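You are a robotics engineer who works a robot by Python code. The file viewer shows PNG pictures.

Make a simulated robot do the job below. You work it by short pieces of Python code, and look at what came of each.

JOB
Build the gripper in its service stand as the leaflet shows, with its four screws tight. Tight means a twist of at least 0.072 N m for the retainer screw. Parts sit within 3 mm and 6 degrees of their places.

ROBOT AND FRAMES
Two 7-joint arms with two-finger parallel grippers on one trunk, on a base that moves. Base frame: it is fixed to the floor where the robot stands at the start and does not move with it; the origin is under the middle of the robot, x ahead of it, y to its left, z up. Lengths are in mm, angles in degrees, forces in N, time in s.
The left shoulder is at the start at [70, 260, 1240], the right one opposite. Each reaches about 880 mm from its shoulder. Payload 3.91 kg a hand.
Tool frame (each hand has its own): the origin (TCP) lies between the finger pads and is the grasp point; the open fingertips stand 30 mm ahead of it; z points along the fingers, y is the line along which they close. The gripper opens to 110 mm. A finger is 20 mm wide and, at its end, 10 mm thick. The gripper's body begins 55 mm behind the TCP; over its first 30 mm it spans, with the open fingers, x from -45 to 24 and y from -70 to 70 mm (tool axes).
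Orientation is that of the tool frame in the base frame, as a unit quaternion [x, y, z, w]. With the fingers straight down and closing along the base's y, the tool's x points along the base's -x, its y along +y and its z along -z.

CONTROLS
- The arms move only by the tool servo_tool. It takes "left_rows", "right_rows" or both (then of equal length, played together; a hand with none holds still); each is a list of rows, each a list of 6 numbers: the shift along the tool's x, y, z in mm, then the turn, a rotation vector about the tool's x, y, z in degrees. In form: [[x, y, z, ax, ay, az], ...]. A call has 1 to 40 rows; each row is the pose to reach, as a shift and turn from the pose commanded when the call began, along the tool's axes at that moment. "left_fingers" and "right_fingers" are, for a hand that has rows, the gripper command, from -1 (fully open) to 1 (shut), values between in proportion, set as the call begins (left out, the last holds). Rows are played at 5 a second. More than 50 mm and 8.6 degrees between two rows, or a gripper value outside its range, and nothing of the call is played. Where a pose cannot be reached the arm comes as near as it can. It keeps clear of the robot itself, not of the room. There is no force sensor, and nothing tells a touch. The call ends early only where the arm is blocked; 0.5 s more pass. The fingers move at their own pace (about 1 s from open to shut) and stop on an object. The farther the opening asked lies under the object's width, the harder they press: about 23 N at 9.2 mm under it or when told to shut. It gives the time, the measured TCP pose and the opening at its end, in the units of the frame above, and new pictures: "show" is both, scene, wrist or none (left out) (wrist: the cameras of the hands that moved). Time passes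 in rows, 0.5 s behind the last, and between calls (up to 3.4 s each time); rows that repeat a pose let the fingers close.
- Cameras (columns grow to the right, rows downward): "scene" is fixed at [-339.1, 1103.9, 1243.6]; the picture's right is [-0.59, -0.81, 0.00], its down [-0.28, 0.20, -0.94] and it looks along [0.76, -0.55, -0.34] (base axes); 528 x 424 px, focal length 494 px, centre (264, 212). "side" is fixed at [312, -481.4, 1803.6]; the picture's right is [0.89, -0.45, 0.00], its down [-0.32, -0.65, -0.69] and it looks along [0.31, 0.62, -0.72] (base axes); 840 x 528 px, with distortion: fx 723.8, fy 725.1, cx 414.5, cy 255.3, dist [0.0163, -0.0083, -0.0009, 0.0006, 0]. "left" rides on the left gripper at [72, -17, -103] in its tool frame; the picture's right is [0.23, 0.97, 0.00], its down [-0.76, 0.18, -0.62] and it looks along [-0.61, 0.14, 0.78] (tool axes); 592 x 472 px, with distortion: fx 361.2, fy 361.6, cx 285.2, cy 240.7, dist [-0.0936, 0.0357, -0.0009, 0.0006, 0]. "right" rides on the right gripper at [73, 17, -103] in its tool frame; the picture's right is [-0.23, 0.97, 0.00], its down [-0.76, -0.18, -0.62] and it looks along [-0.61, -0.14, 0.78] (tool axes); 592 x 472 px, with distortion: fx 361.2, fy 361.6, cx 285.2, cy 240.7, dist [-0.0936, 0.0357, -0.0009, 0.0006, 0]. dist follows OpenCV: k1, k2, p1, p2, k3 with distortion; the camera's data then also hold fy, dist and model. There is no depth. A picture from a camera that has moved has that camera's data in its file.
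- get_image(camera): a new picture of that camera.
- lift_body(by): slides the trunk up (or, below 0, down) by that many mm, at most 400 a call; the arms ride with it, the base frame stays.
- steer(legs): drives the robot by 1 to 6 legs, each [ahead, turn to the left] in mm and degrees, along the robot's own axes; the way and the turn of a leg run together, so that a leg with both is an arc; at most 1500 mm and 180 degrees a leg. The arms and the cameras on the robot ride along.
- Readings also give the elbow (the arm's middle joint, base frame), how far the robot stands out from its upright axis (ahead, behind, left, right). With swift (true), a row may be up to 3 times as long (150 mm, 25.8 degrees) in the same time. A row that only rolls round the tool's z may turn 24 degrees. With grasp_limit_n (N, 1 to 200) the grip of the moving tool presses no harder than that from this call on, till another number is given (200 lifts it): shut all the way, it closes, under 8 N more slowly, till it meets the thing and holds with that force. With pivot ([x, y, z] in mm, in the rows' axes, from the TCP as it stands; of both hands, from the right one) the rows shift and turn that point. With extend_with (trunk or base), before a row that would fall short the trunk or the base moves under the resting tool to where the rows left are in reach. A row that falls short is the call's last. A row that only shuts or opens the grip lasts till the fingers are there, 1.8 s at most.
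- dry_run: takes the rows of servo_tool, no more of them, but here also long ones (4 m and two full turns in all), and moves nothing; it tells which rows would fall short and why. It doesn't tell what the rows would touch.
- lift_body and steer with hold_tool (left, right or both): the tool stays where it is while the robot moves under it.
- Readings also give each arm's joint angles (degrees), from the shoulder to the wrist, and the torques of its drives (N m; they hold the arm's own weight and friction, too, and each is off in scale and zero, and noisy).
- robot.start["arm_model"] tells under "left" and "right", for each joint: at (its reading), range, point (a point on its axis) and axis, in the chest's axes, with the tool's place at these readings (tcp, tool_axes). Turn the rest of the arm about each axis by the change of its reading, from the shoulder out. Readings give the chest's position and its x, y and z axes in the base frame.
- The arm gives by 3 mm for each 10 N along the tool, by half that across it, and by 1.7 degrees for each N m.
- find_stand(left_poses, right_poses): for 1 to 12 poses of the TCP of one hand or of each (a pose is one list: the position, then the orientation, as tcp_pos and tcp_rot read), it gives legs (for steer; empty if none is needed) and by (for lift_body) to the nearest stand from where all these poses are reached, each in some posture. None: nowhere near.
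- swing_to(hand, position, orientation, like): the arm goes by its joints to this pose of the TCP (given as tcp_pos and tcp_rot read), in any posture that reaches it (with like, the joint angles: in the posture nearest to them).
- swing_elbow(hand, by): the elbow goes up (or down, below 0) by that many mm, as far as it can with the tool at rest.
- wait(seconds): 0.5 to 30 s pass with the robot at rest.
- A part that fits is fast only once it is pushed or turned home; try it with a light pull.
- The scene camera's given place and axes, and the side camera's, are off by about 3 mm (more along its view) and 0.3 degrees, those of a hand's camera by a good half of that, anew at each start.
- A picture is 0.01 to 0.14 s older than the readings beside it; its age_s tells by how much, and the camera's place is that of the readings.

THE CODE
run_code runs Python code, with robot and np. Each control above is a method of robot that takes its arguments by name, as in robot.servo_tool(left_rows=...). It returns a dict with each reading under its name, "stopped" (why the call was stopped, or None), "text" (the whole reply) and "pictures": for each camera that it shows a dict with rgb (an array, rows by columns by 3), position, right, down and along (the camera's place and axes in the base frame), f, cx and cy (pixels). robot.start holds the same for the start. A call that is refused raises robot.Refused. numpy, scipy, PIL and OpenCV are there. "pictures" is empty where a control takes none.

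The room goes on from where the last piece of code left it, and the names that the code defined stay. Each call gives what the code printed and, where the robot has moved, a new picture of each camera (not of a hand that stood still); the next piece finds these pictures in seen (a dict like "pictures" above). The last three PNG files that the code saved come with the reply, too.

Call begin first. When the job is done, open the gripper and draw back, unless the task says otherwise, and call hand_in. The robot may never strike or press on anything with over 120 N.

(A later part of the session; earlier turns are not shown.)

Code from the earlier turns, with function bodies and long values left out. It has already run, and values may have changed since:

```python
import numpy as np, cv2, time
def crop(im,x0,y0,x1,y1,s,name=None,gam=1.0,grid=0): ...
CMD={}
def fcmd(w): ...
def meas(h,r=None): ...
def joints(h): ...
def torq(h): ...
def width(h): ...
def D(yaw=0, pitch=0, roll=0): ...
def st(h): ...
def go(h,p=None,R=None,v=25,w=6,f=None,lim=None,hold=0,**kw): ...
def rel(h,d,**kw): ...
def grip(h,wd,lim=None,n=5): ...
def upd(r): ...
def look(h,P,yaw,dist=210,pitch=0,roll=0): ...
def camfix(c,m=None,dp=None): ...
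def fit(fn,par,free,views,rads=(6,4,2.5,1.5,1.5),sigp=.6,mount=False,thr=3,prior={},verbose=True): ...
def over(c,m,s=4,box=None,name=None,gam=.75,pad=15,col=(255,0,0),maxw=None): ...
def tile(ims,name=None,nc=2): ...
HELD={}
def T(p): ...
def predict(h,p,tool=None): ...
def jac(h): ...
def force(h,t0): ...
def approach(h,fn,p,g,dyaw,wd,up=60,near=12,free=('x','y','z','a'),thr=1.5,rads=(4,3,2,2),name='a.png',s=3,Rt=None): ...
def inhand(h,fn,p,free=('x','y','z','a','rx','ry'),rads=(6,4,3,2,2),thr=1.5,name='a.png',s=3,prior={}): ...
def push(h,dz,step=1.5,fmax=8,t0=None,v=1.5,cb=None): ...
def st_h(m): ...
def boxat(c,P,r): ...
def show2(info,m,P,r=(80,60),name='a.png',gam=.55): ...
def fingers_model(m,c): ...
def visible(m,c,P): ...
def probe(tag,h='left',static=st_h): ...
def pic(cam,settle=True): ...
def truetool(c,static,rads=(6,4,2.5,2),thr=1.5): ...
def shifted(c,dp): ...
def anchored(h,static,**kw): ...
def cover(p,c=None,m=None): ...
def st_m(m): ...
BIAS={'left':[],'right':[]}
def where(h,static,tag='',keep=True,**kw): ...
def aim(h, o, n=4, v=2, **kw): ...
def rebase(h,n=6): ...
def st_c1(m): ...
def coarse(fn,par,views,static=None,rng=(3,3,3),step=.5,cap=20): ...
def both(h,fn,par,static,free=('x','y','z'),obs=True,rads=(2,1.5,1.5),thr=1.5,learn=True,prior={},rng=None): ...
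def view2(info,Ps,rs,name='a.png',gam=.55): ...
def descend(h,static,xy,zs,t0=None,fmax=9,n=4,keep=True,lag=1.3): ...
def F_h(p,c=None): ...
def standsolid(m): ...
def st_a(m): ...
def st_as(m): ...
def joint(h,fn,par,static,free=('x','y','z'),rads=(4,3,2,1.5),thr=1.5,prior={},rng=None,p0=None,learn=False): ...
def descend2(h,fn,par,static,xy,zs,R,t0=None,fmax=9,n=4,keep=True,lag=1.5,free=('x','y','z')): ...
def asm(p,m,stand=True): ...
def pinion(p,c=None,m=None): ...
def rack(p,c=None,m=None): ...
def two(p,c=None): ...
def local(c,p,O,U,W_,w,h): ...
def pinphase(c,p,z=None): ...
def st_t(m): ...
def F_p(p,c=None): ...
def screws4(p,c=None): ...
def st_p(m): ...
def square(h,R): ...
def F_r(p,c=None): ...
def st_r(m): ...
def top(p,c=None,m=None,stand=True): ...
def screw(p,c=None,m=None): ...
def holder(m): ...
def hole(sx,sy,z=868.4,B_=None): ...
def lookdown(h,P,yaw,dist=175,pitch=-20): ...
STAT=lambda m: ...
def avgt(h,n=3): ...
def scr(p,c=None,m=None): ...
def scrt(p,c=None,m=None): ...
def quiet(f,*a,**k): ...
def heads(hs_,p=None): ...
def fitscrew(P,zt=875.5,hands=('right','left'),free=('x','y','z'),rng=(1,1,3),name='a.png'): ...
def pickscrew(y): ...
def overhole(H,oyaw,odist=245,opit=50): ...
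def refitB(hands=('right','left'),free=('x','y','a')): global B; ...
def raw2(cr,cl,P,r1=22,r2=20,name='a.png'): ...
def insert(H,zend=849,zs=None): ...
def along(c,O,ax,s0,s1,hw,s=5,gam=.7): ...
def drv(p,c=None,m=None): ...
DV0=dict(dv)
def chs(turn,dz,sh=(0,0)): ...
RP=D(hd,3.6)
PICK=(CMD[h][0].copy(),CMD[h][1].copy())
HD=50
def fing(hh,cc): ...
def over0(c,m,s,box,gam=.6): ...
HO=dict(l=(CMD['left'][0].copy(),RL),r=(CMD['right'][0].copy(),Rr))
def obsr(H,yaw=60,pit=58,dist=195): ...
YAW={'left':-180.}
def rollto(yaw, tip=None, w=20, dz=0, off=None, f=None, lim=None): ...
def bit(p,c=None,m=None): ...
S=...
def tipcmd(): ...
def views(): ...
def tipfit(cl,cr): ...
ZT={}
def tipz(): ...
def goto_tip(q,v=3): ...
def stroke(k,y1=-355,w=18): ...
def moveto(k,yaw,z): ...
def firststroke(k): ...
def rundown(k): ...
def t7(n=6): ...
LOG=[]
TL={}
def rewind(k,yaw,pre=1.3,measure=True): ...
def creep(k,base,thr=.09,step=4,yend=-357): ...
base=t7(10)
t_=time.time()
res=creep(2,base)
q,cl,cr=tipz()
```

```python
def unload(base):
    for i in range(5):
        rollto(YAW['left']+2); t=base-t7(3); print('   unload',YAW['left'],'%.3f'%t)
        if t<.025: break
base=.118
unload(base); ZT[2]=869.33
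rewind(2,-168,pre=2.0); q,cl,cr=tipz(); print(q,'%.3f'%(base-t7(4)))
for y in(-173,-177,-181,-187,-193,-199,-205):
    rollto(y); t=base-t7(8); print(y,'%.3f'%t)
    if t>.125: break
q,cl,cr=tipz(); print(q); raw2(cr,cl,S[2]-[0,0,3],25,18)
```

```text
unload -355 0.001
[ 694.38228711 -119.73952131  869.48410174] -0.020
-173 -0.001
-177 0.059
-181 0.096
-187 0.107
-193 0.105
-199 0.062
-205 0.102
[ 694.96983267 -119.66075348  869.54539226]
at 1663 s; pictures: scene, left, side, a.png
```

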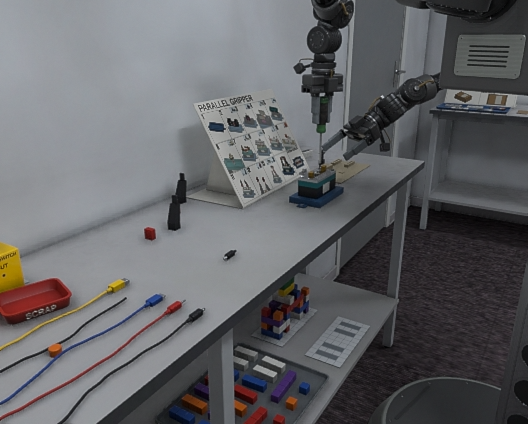

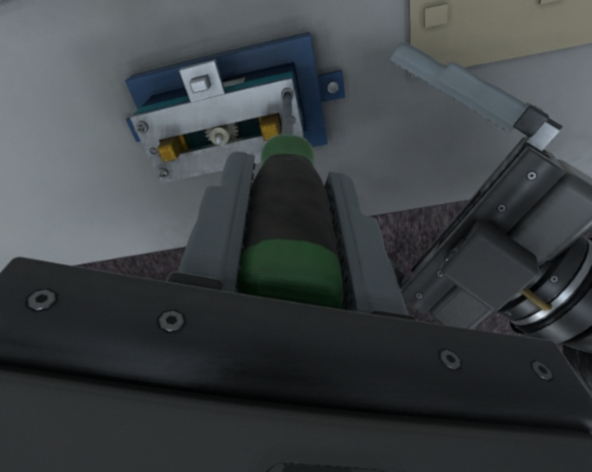

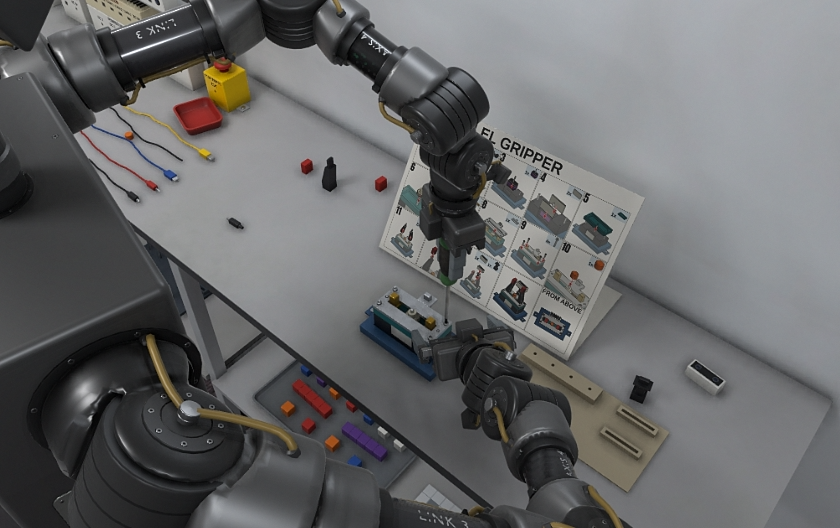

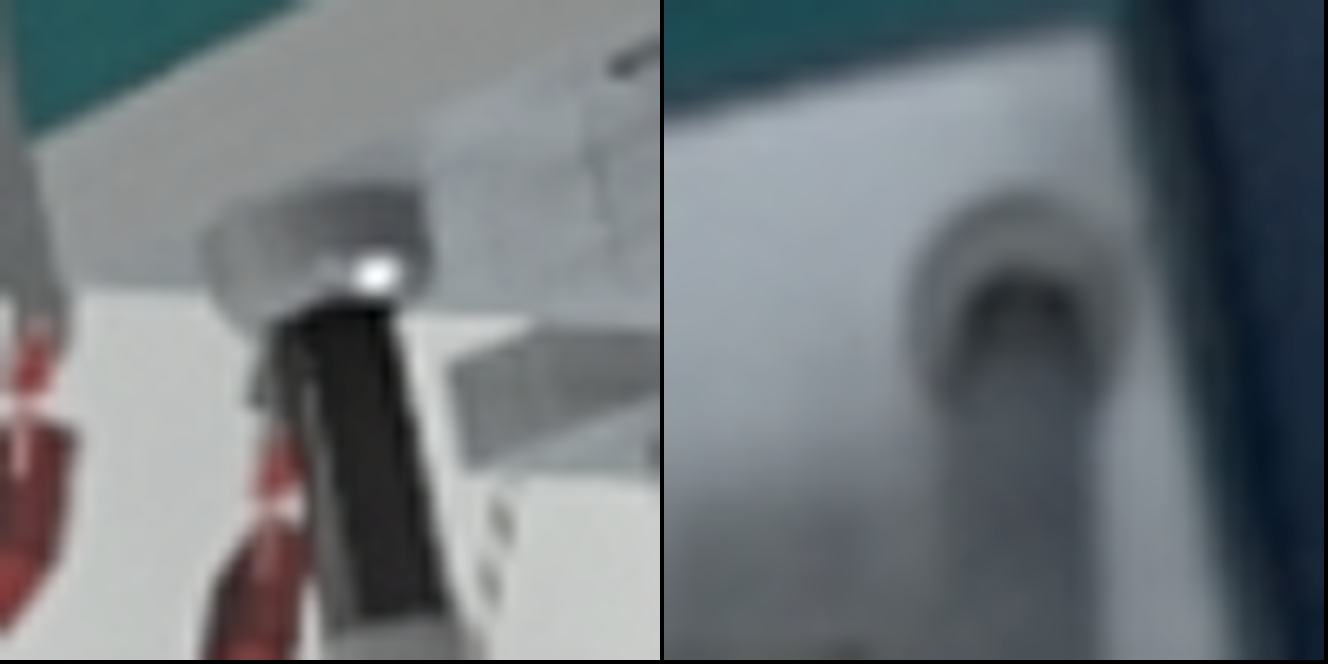

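```python
def tighten(k):
    h='left'
    cl,cr=moveto(k,-76,ZT[k]+3.3)
    goto_tip(np.r_[S[k][:2],ZT[k]+2],v=2); goto_tip(np.r_[S[k][:2],ZT[k]-1.6],v=1.2)
    rollto(-130,w=10,dz=-.1); ta=torq(h)[6]; rollto(-175,w=10,dz=-.1); q,cl,cr=tipz(); t=base-t7(2); print('  first quarter: tip',q.round(2),'was %.2f'%ZT[k],'t %.3f'%t)
    assert q[2]<ZT[k]+.2
    ZT[k]=q[2]
    if t>.03: unload(base)
    rewind(k,-76,pre=2.1); L=TL[k]=[]; q,cl,cr=tipz(); print('  engaged',q.round(2))
    while YAW[h]>-345:
        slow=len(L)>1 and (L[-1][1]+L[-1][2]+L[-2][1]+L[-2][2])/4>.05
        rollto(YAW[h]-(8 if slow else 14),w=7,dz=-.025); ti=base-torq(h)[6]; ts=base-t7(6 if slow else 2); L.append((YAW[h],ti,ts,slow))
        print('   %d now %.2f rest %.3f'%L[-1][:3])
        if (len(L)>3 and L[-2][3] and np.mean([l[2] for l in L[-3:]])>.1) or (slow and ts>.15): break
    q,cl,cr=tipz(); print('  end tip',q.round(2)); raw2(cr,cl,S[k]-[0,0,3],25,18); ZT[k]=q[2]
unload(base)
tighten(3)
```

```text
unload -203 0.001
    [0.01 0.77 0.02]
    [-0.52  1.19  0.13]
    [-0.3   0.08  0.28]
  first quarter: tip [654.24  -7.22 869.57] was 869.93 t -0.007
  engaged [654.72  -6.67 869.45]
   -90 now 0.04 rest -0.022
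   -104 now -0.10 rest -0.002
   -118 now 0.02 rest -0.007
   -132 now -0.02 rest 0.008
   -146 now -0.01 rest -0.002
   -160 now 0.02 rest 0.008
   -174 now 0.01 rest 0.013
   -188 now 0.07 rest 0.038
   -202 now 0.08 rest 0.043
   -210 now 0.10 rest 0.041
   -218 now 0.07 rest 0.060
   -226 now 0.07 rest 0.070
   -234 now 0.08 rest 0.073
   -242 now 0.13 rest 0.086
   -250 now 0.15 rest 0.083
   -258 now 0.13 rest 0.113
   -266 now 0.13 rest 0.118
  end tip [655.    -6.45 869.24]
at 1743 s; pictures: scene, right, left, side, a.png
```

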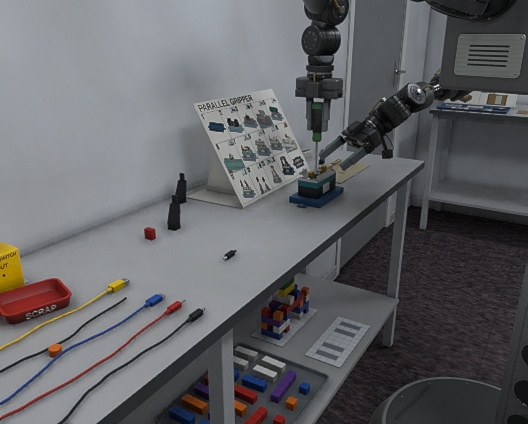

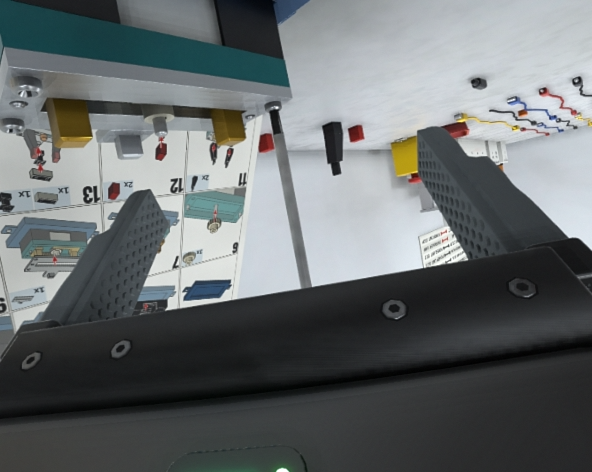

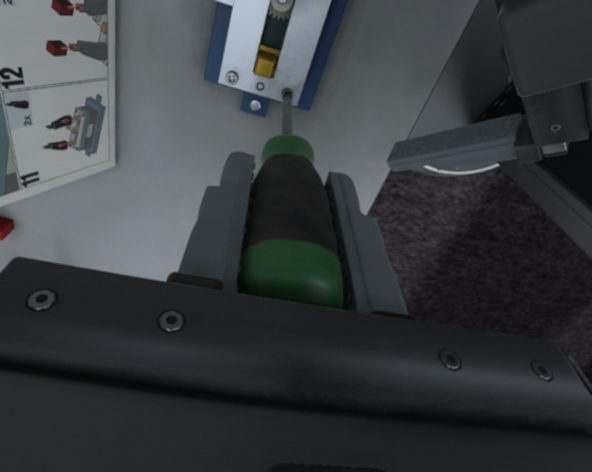

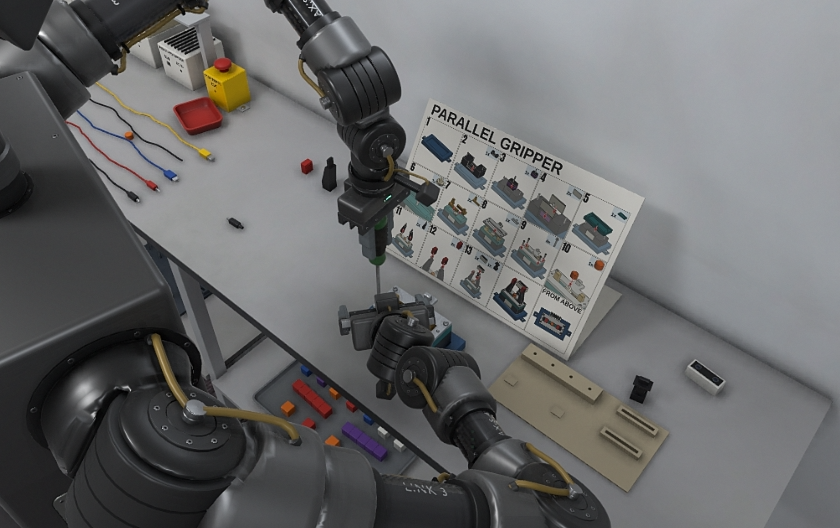

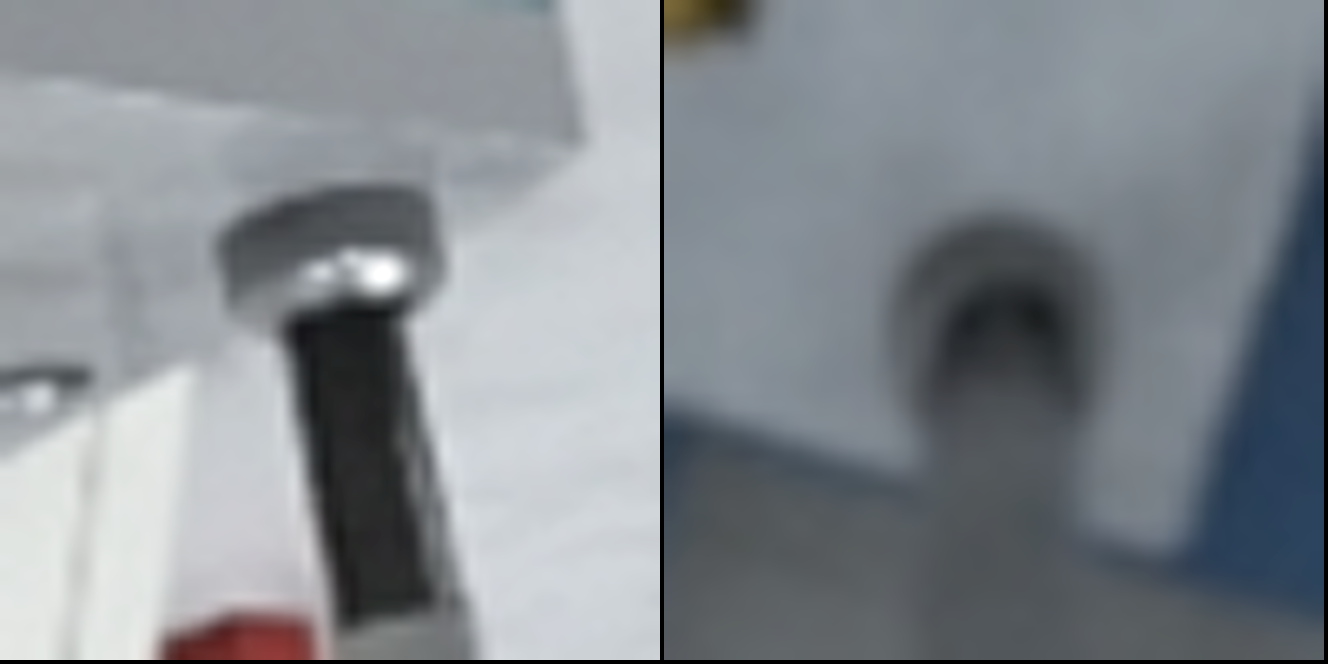

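```python
unload(base)
tighten(1)
```

```text
unload -264 -0.012
    [ 0.03 -1.19  0.74]
    [-0.03 -0.58 -0.25]
    [-0.2  -0.15 -0.36]
  first quarter: tip [ 654.62 -119.73  869.81] was 869.80 t -0.007
  engaged [ 654.71 -119.58  870.61]
   -90 now 0.01 rest -0.002
   -104 now 0.03 rest 0.013
   -118 now -0.00 rest 0.013
   -132 now 0.03 rest 0.008
   -146 now 0.03 rest -0.007
   -160 now 0.04 rest -0.012
   -174 now -0.06 rest 0.018
   -188 now 0.01 rest -0.007
   -202 now 0.01 rest 0.003
   -216 now -0.01 rest 0.043
   -230 now 0.12 rest 0.068
   -238 now 0.14 rest 0.046
   -246 now 0.02 rest 0.076
   -254 now 0.11 rest 0.075
   -262 now 0.09 rest 0.065
   -270 now 0.11 rest 0.085
   -278 now 0.13 rest 0.100
   -286 now 0.18 rest 0.115
   -294 now 0.18 rest 0.105
  end tip [ 655.07 -119.28  869.38]
at 1826 s; pictures: scene, right, left, side, a.png
```

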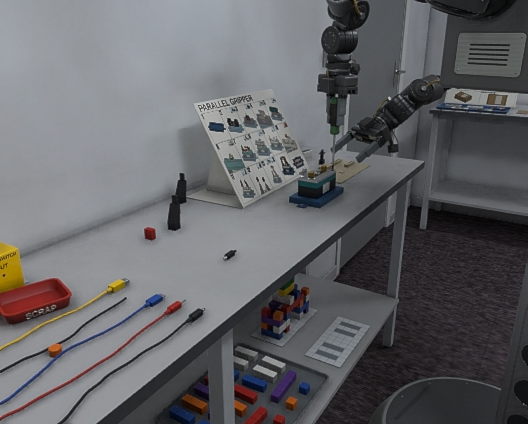

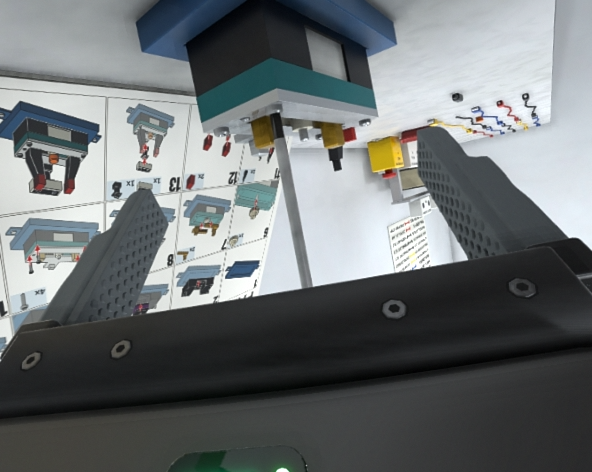

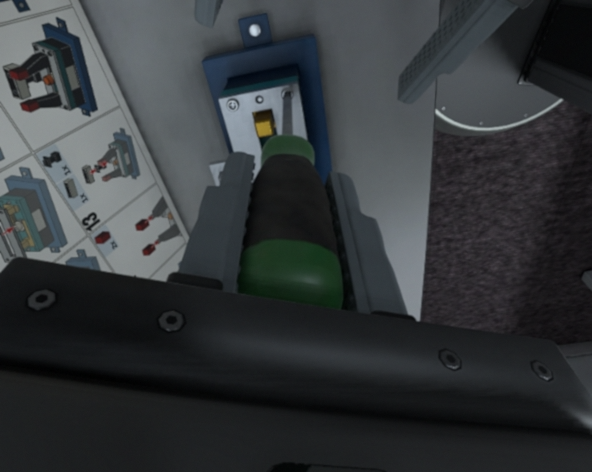

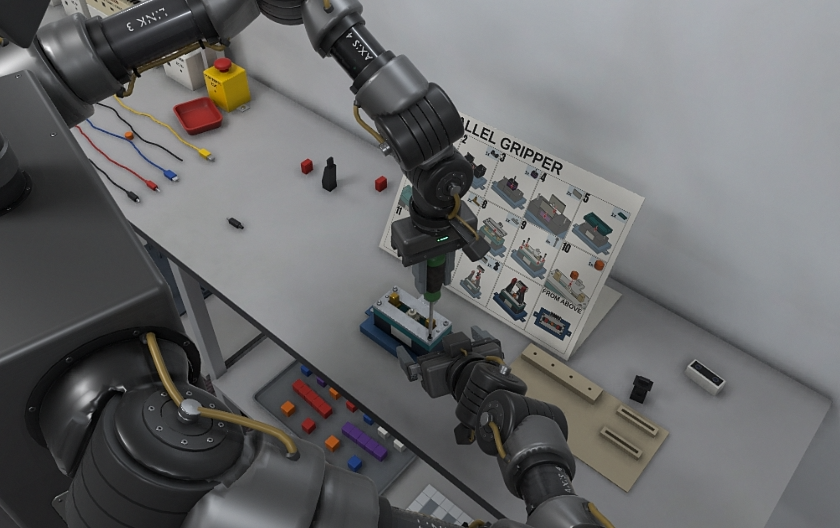

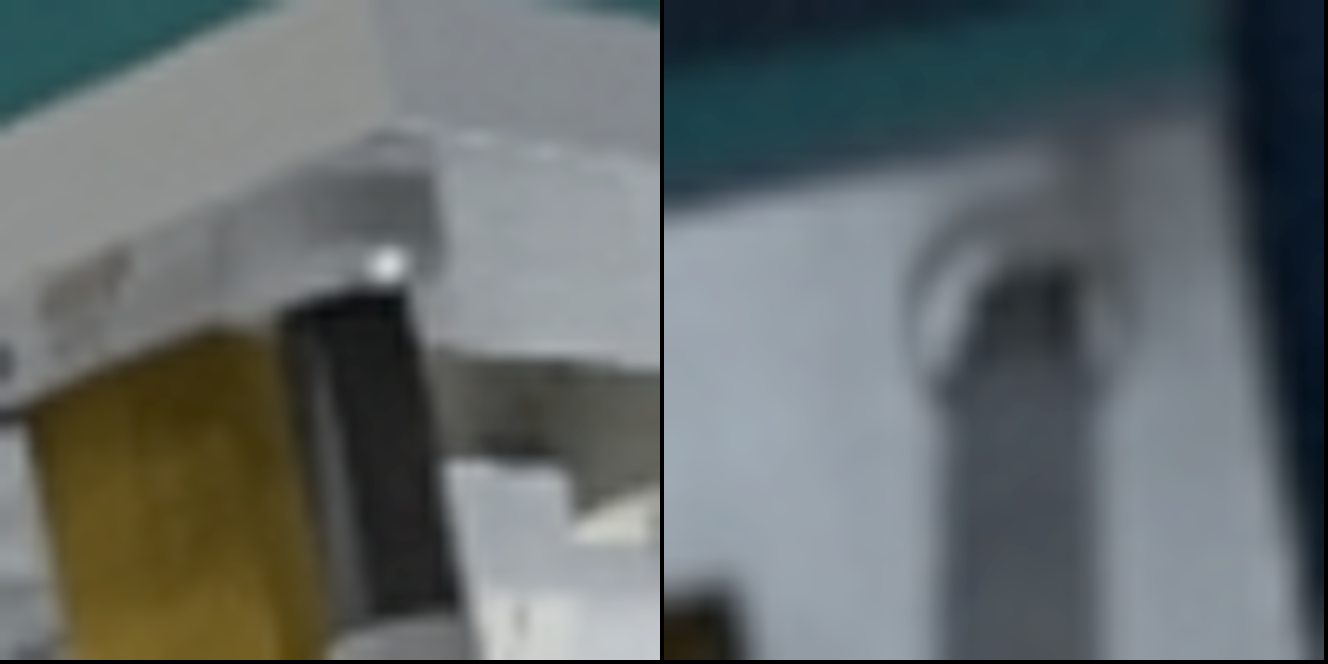

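```python
unload(base)
tighten(4)
```

```text
unload -292 -0.019
    [-0.02  2.1  -0.55]
    [ 0.1  -0.11  0.19]
    [-0.34 -0.53  0.34]
  first quarter: tip [694.51  -7.34 869.85] was 869.86 t 0.013
  engaged [694.32  -7.21 870.5 ]
   -90 now 0.02 rest -0.007
   -104 now 0.05 rest 0.003
   -118 now -0.00 rest -0.002
   -132 now 0.02 rest -0.022
   -146 now -0.03 rest 0.013
   -160 now 0.04 rest 0.003
   -174 now -0.01 rest 0.003
   -188 now 0.03 rest 0.028
   -202 now 0.06 rest 0.013
   -216 now 0.07 rest 0.068
   -224 now 0.05 rest 0.038
   -232 now 0.04 rest 0.055
   -246 now 0.14 rest 0.083
   -254 now 0.11 rest 0.093
   -262 now 0.16 rest 0.085
   -270 now 0.15 rest 0.105
   -278 now 0.15 rest 0.123
  end tip [694.87  -5.82 869.16]
at 1902 s; pictures: scene, right, left, side, a.png
```

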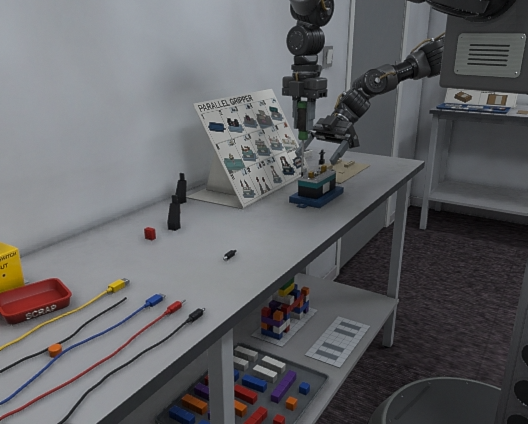

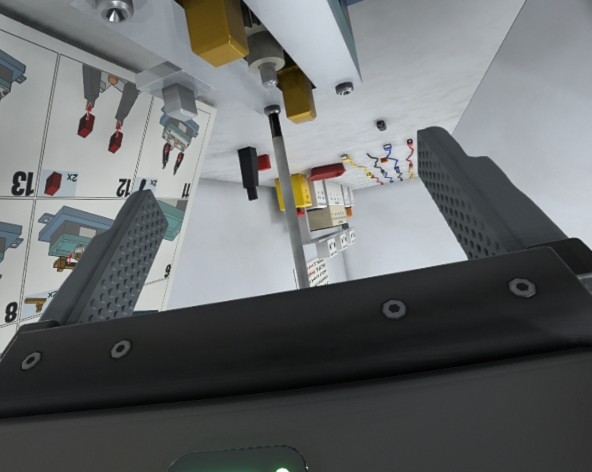

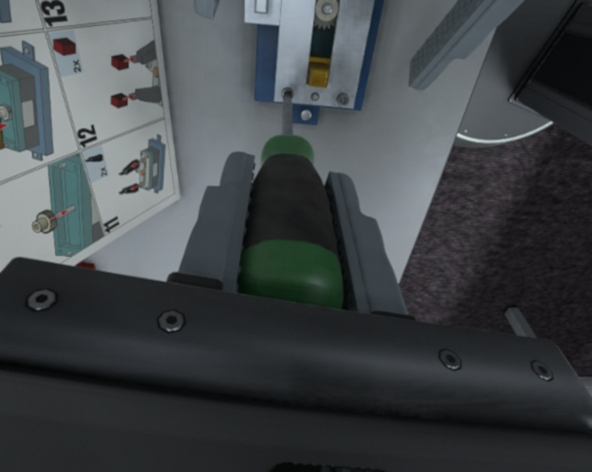

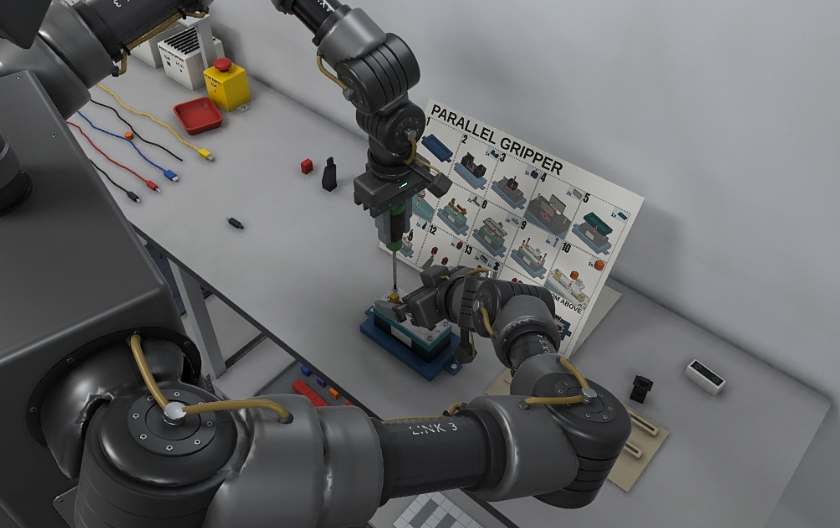

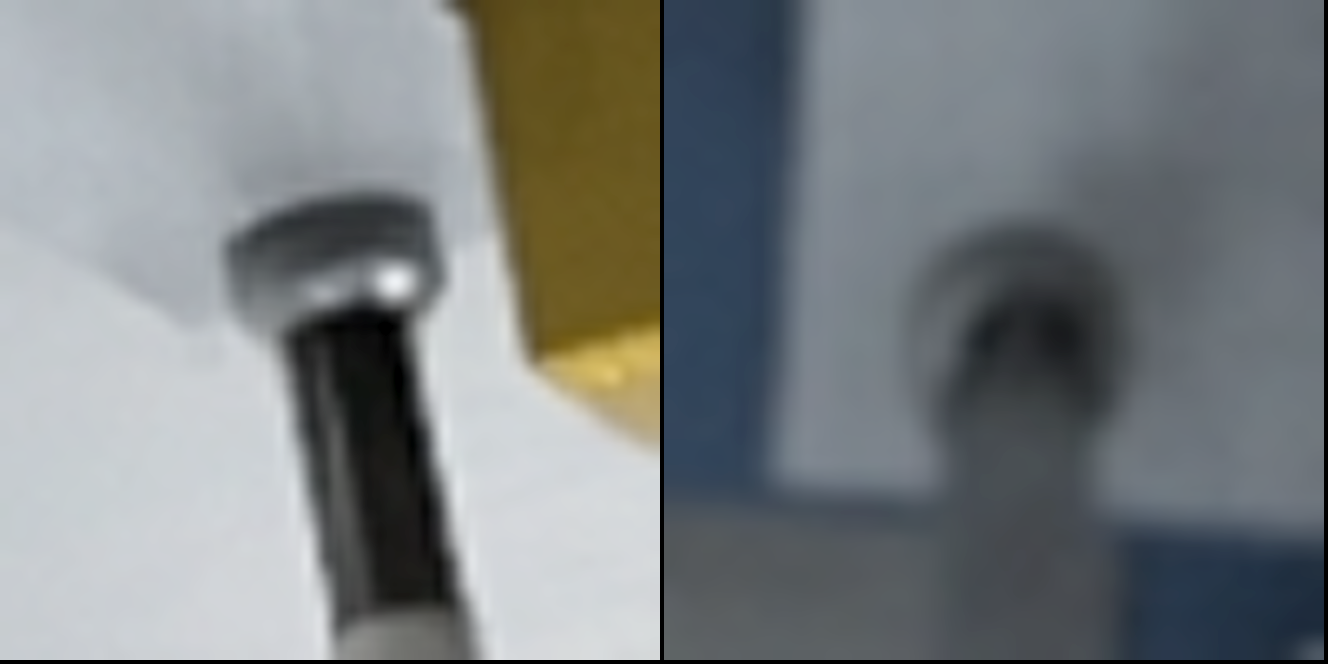

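```python
unload(base)
ZT[2]=869.4
cl,cr=moveto(2,-195,ZT[2]+3.3)
goto_tip(np.r_[S[2][:2],ZT[2]+2],v=2); goto_tip(np.r_[S[2][:2],ZT[2]-2],v=1.2); q,cl,cr=tipz(); print(q.round(2))
for y in(-200,-203,-205.5,-208,-211):
    rollto(y); ti=base-torq('left')[6]; t=base-t7(8); print(y,'%.2f %.3f'%(ti,t))
    if t>.125: break
q,cl,cr=tipz(); print(q.round(2))
```

```text
unload -276 -0.009
    [ 0.42 -0.31 -0.57]
    [ 0.5   0.25 -0.02]
    [ 0.97 -0.14  0.37]
[ 694.67 -119.66  869.78]
-200 0.01 0.006
-203 0.04 0.002
-205.5 0.14 0.117
-208 0.17 0.134
[ 694.65 -119.66  869.64]
at 1944 s; pictures: scene, right, left, side
```

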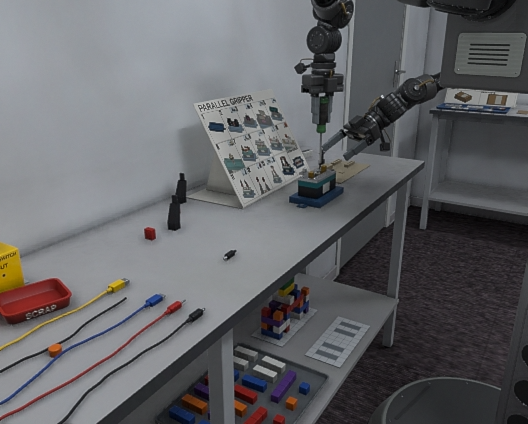

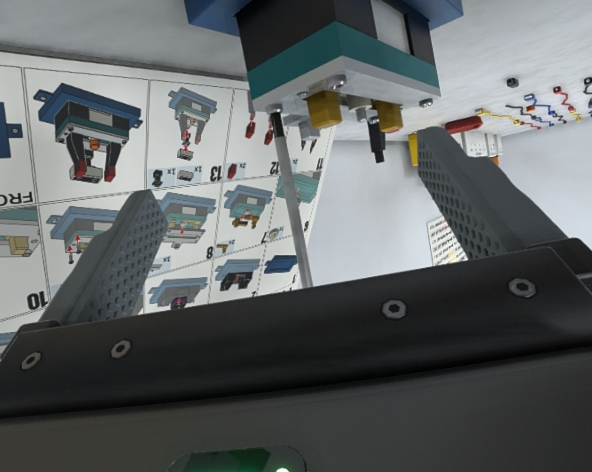

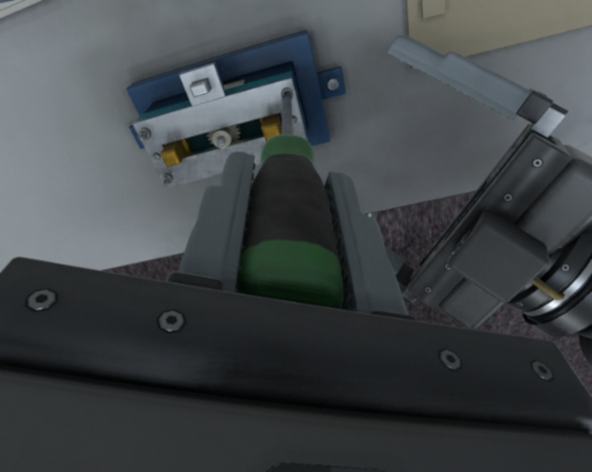

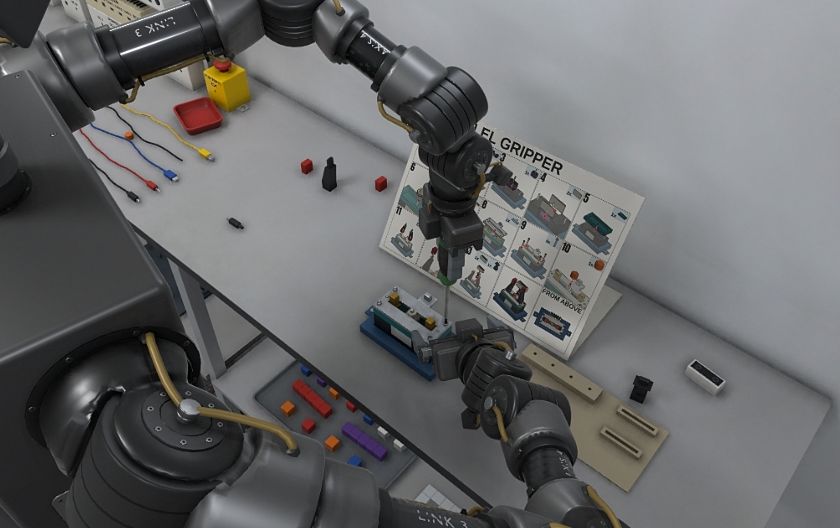

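```python
unload(base); h='left'
rel(h,[0,0,6],v=3); go(h,CMD[h][0]+[0,0,902-tipcmd()[2]],v=8)
pr,Rr=HO['r']; pl,RL=HO['l']
go('right',[585,-235,975],D(52,70),v=15,w=5); go('right',pr-Rr[:,2]*70,Rr,f=fcmd(50),v=15,w=5)
rollto(-220); go('left',pl+[0,0,20],RL,v=15); go('left',pl,v=6)
go('right',pr-Rr[:,2]*25,v=8); cr=pic('right'); cl=pic('left'); st('left'); st('right')
d4=predict('left',DV0,cl['tool']); d4['r']=2.9
tp,tR=cr['tool']; o,R=T(d4); print((tR.T@(o+R[:,2]*117.5-tp)).round(2))
tile([over(c,drv(d4,c),2,box=[150,0,450,330],gam=.6) for c in (cl,cr)],'a.png')
```

```text
unload -206 -0.012
left p [ 592.2 -149.7 1043.1] ypr [140.2  -0.1  -0.1] w 28.8 | err [1.3 0.6 2.1] [ 0.  -0.2  0.2] q [ 104.   -9. -113.   94.  -64.   12.  -13.] stop None
right p [ 562.3 -185.5  999.9] ypr [122.2  89.7 -72.2] w 49.6 | err [ 1.6 -0.5 -0.1] [-0.2 -0.1 -0. ] q [ 35.  49. -87. 115.  19.   7.  42.] stop None
[ 2.01  0.4  45.24]
at 1960 s; pictures: scene, right, left, side, a.png
```

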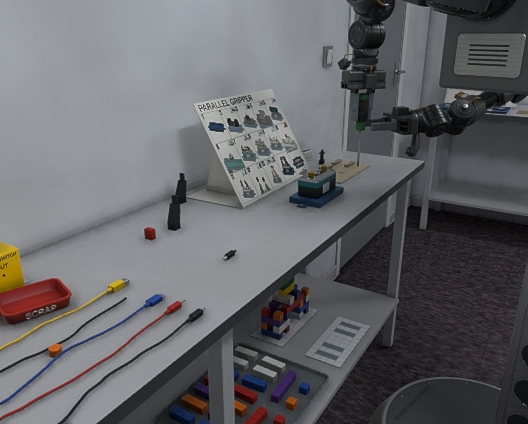

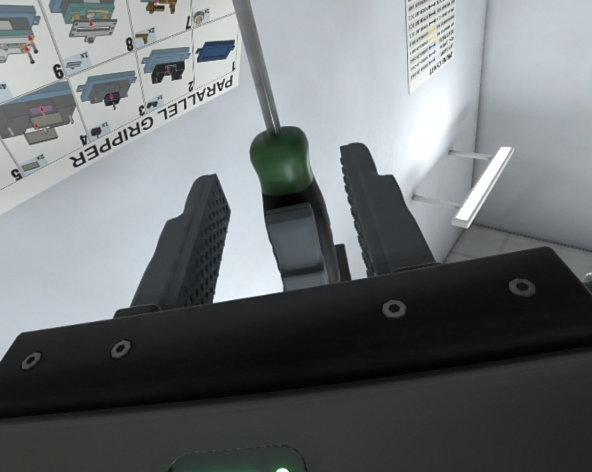

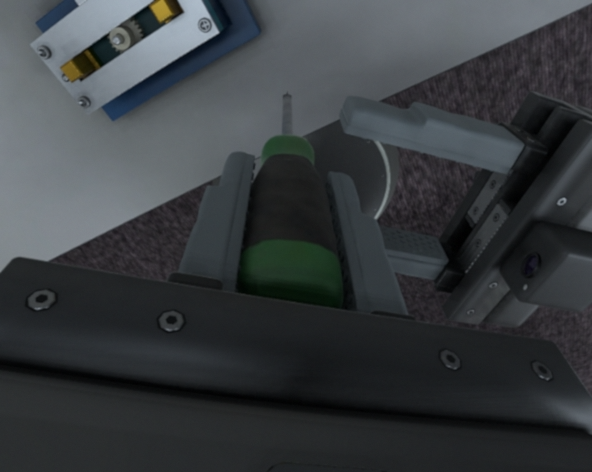

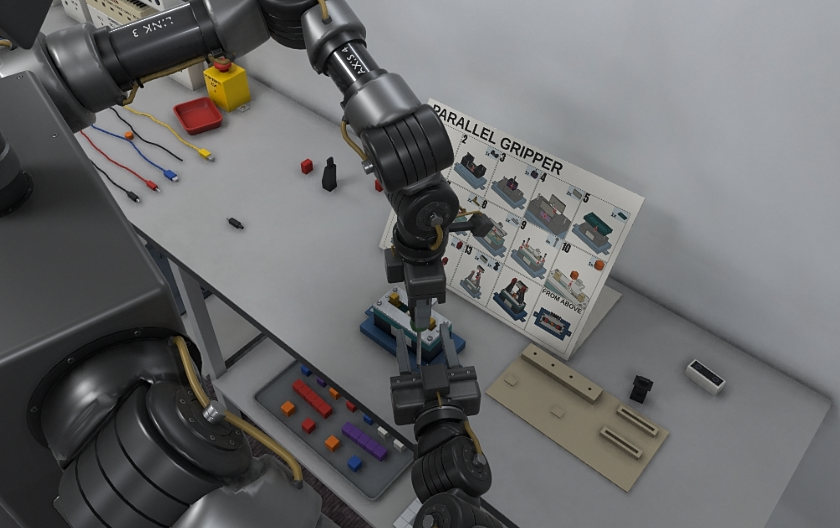

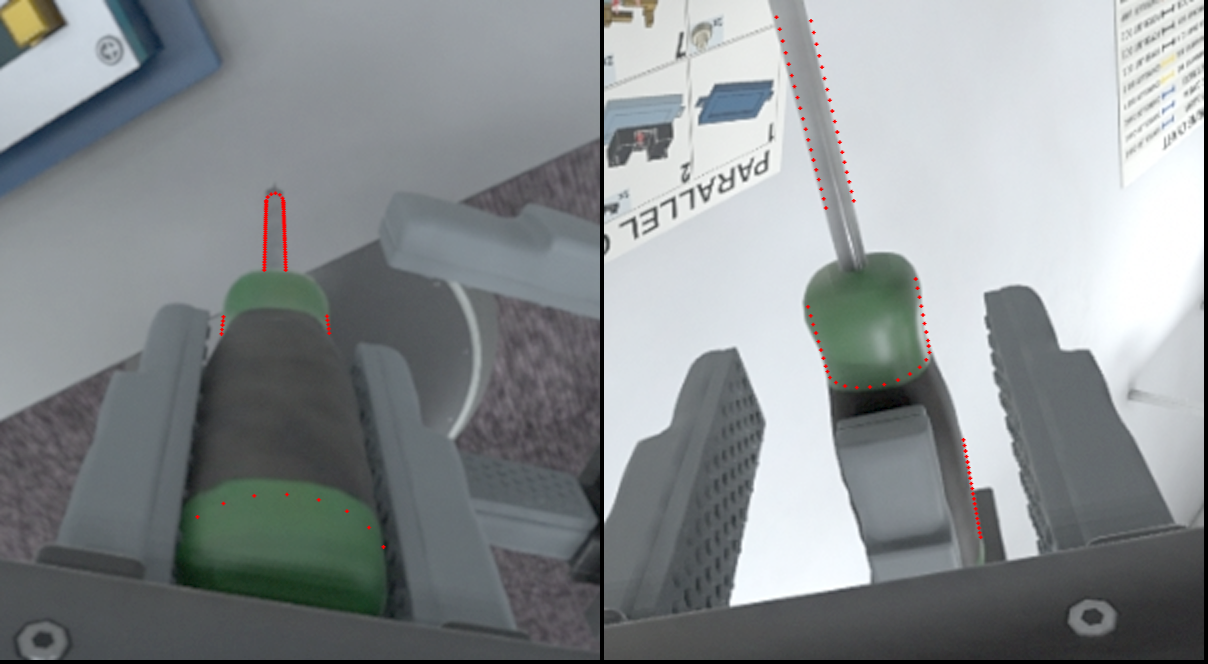

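```python
rel('right',Rr@np.array([1.6,.2,24.4]),v=5)
grip('right',34,n=3); grip('right',0,n=5); print(width('right')); assert 24<width('right')<29
cr=pic('right')
grip('left',56,n=4); rel('left',[0,0,20],v=6); rel('left',-RL[:,0]*90,v=12); go('left',[540,40,1060],v=20)
HELD['right']=(np.array([117.5,0,20.9]),RP.T@T(DV0)[1])
cr2=pic('right'); d4=predict('right',DV0,cr2['tool']); d4['r']=2.9
tile([over(c,drv(d4,c),2,box=[150,0,450,330],gam=.6) for c in (cr,cr2)],'a.png'); print(width('right'))
```

```text
26.6
26.7
at 1972 s; pictures: scene, right, left, side, a.png
```

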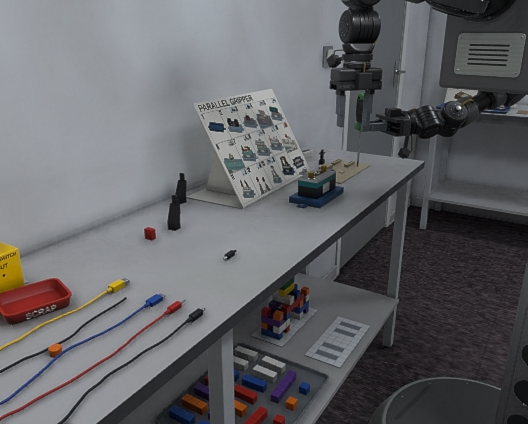

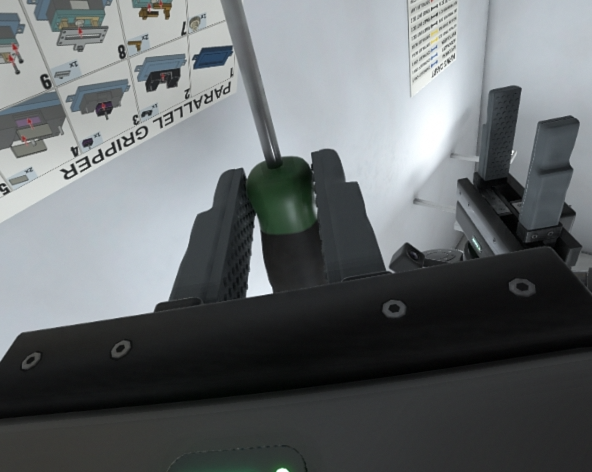

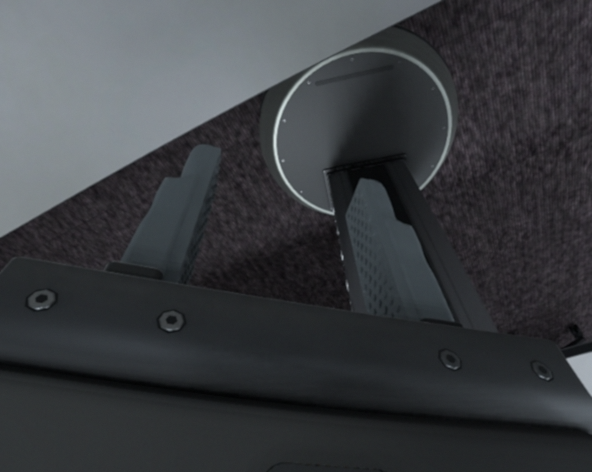

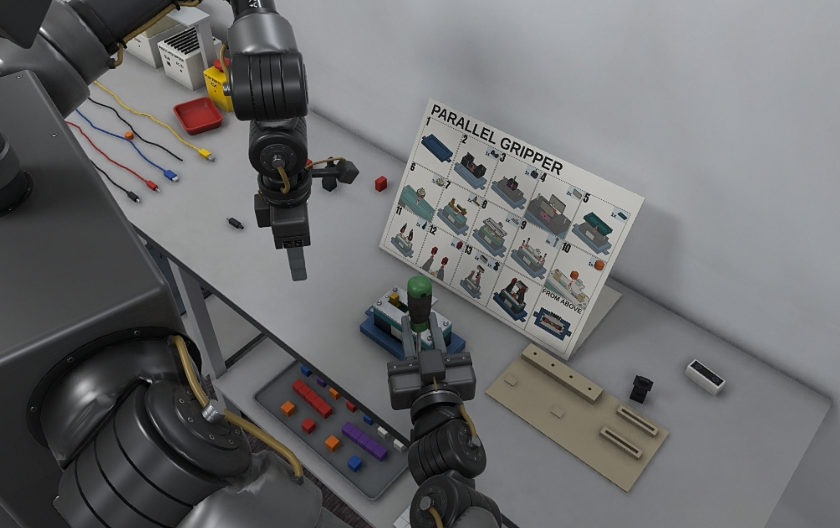

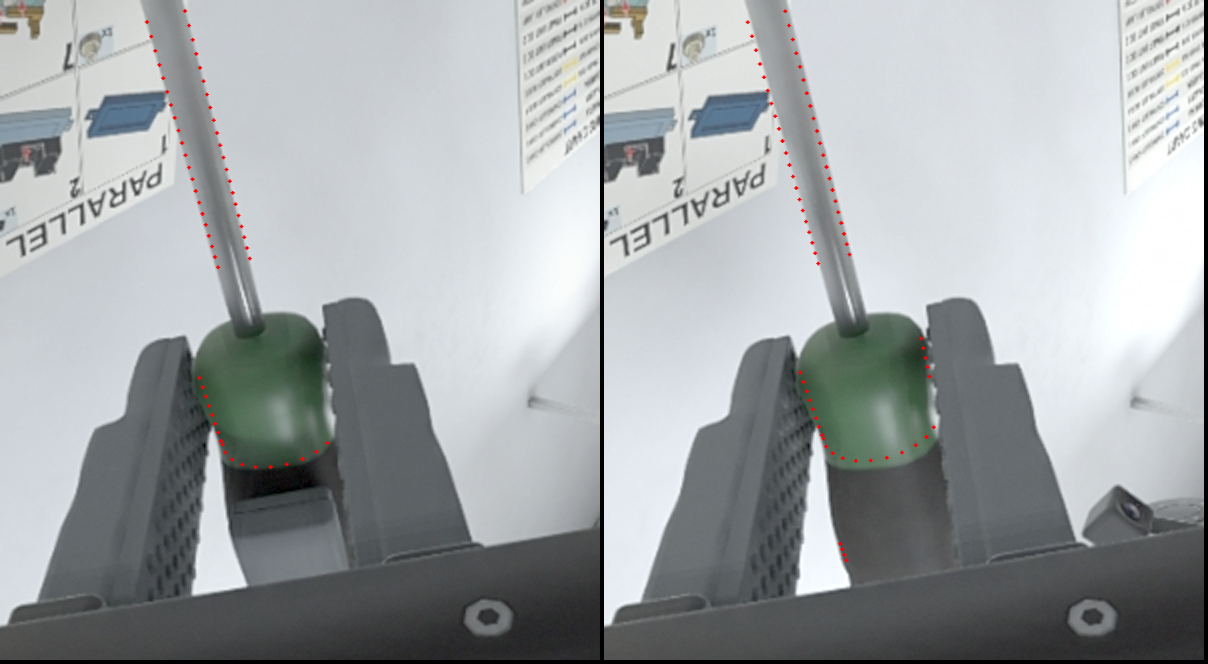

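```python
h='right'
go(h,[585,-230,1000],D(HD,55),w=5,v=15); go(h,[600,-320,990],D(62,15),w=5,v=15); go(h,PICK[0]+[0,0,50],PICK[1],w=5,v=20); go(h,PICK[0]+[0,0,5],v=8)
c0=pic(h); t0=avgt(h,3)
for k in range(7):
    rel(h,[0,0,-1],v=1); F=force(h,t0); F=(F+force(h,t0)+0)/2; upd(robot.wait(seconds=.5)); F=(F+force(h,t0))/2; print((CMD[h][0]-PICK[0]).round(1),meas(h)[0].round(1),F.round(1))
    if F[2]>2: break
c1=pic(h)
tile([crop(c,150,0,450,330,2,gam=.7) for c in (c0,c1)],'a.png')
```

```text
[0. 0. 4.] [ 607.7 -344.1  836.9] [ 0.1  0.1 -1.4]
[0. 0. 3.] [ 607.9 -344.2  836.5] [ 0.2 -0.1 -1.3]
[0. 0. 2.] [ 607.7 -345.3  836. ] [-0.  -0.1 -0.4]
[0. 0. 1.] [ 608.9 -345.1  834.2] [ 0.1 -0.1 -0.8]
[0. 0. 0.] [ 609.2 -345.4  833.8] [ 0.5  0.1 -0.8]
[ 0.  0. -1.] [ 609.2 -345.3  833.8] [ 1.2 -2.7  2. ]
at 1989 s; pictures: scene, right, side, a.png
```

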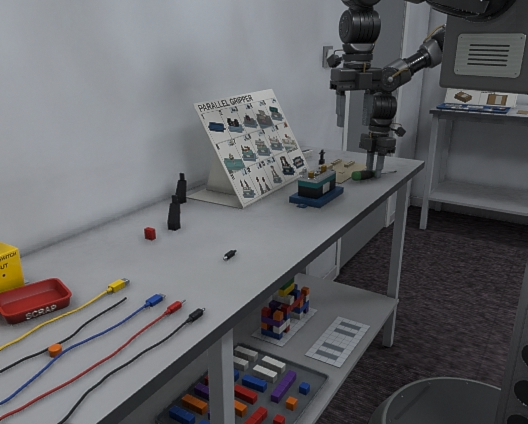

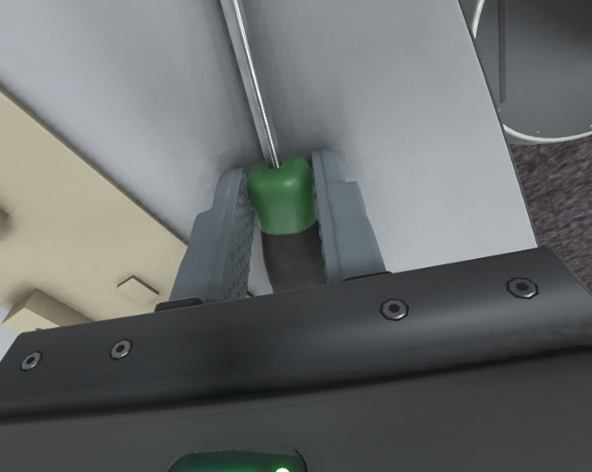

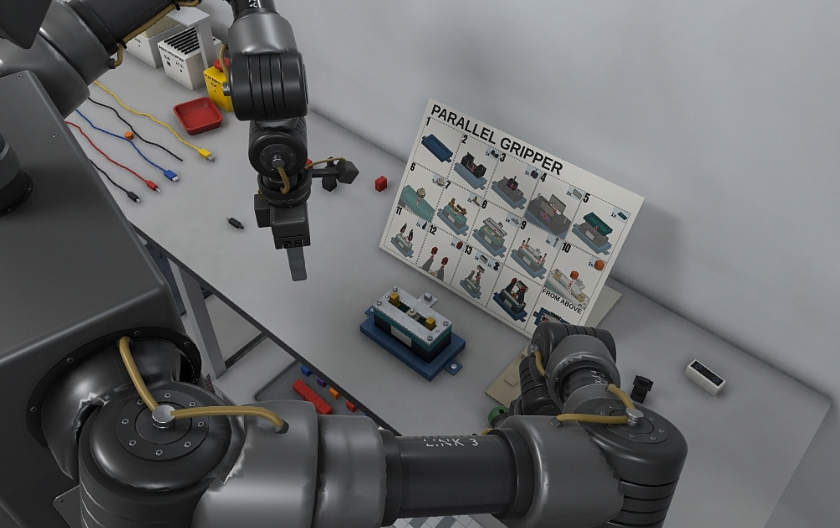

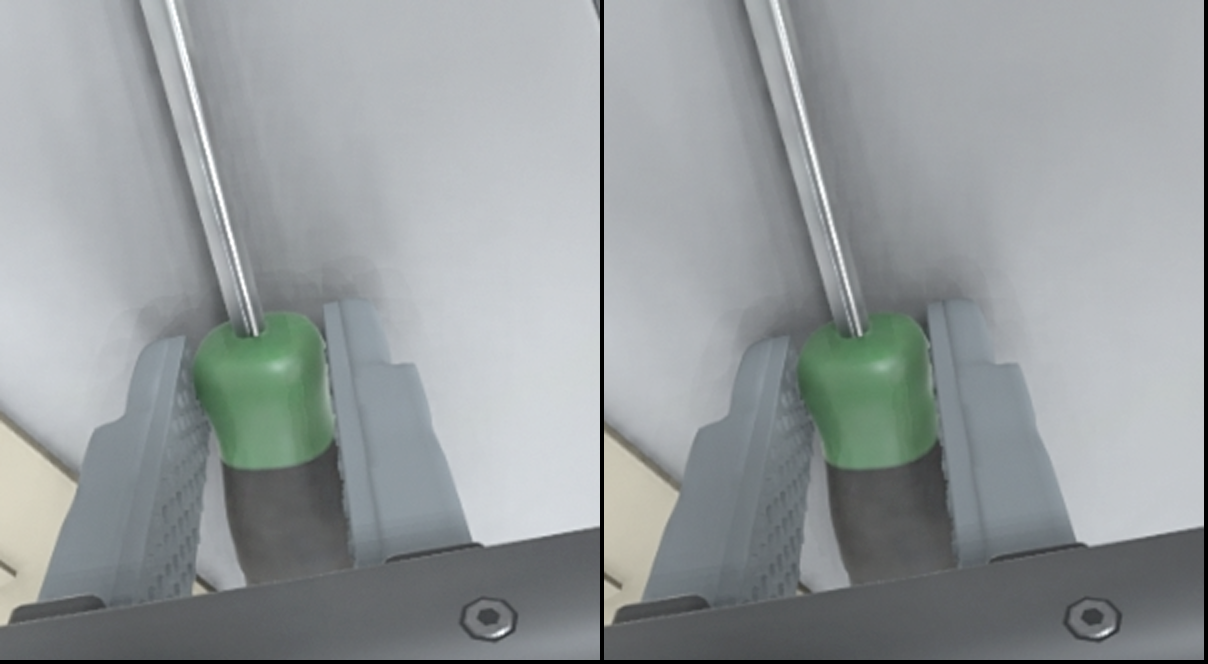

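```python
rel(h,[0,0,.7],v=1); grip(h,30,n=3); grip(h,46,n=3); rel(h,[0,0,50],v=10)
c=look('right',[618,-320,815],157,215,-10)
d6,info=fit(drv,DV0,['x','y','a'],[c],rads=(6,3,2),thr=2); print(DV0['x'],DV0['y'],DV0['a'])
over(c,drv(DV0,camfix(c)),2.5,name='a.png',maxw=900)
go(h,[620,-300,980],D(110),w=8)
```

```text
x=567.72(0.61) y=-450.19(0.61) a=-43.73(0.05) | n 172 med 0.26
565.3868265824478 -452.63114685854185 -43.242866869328026
at 1999 s; pictures: scene, right, side, a.png
```

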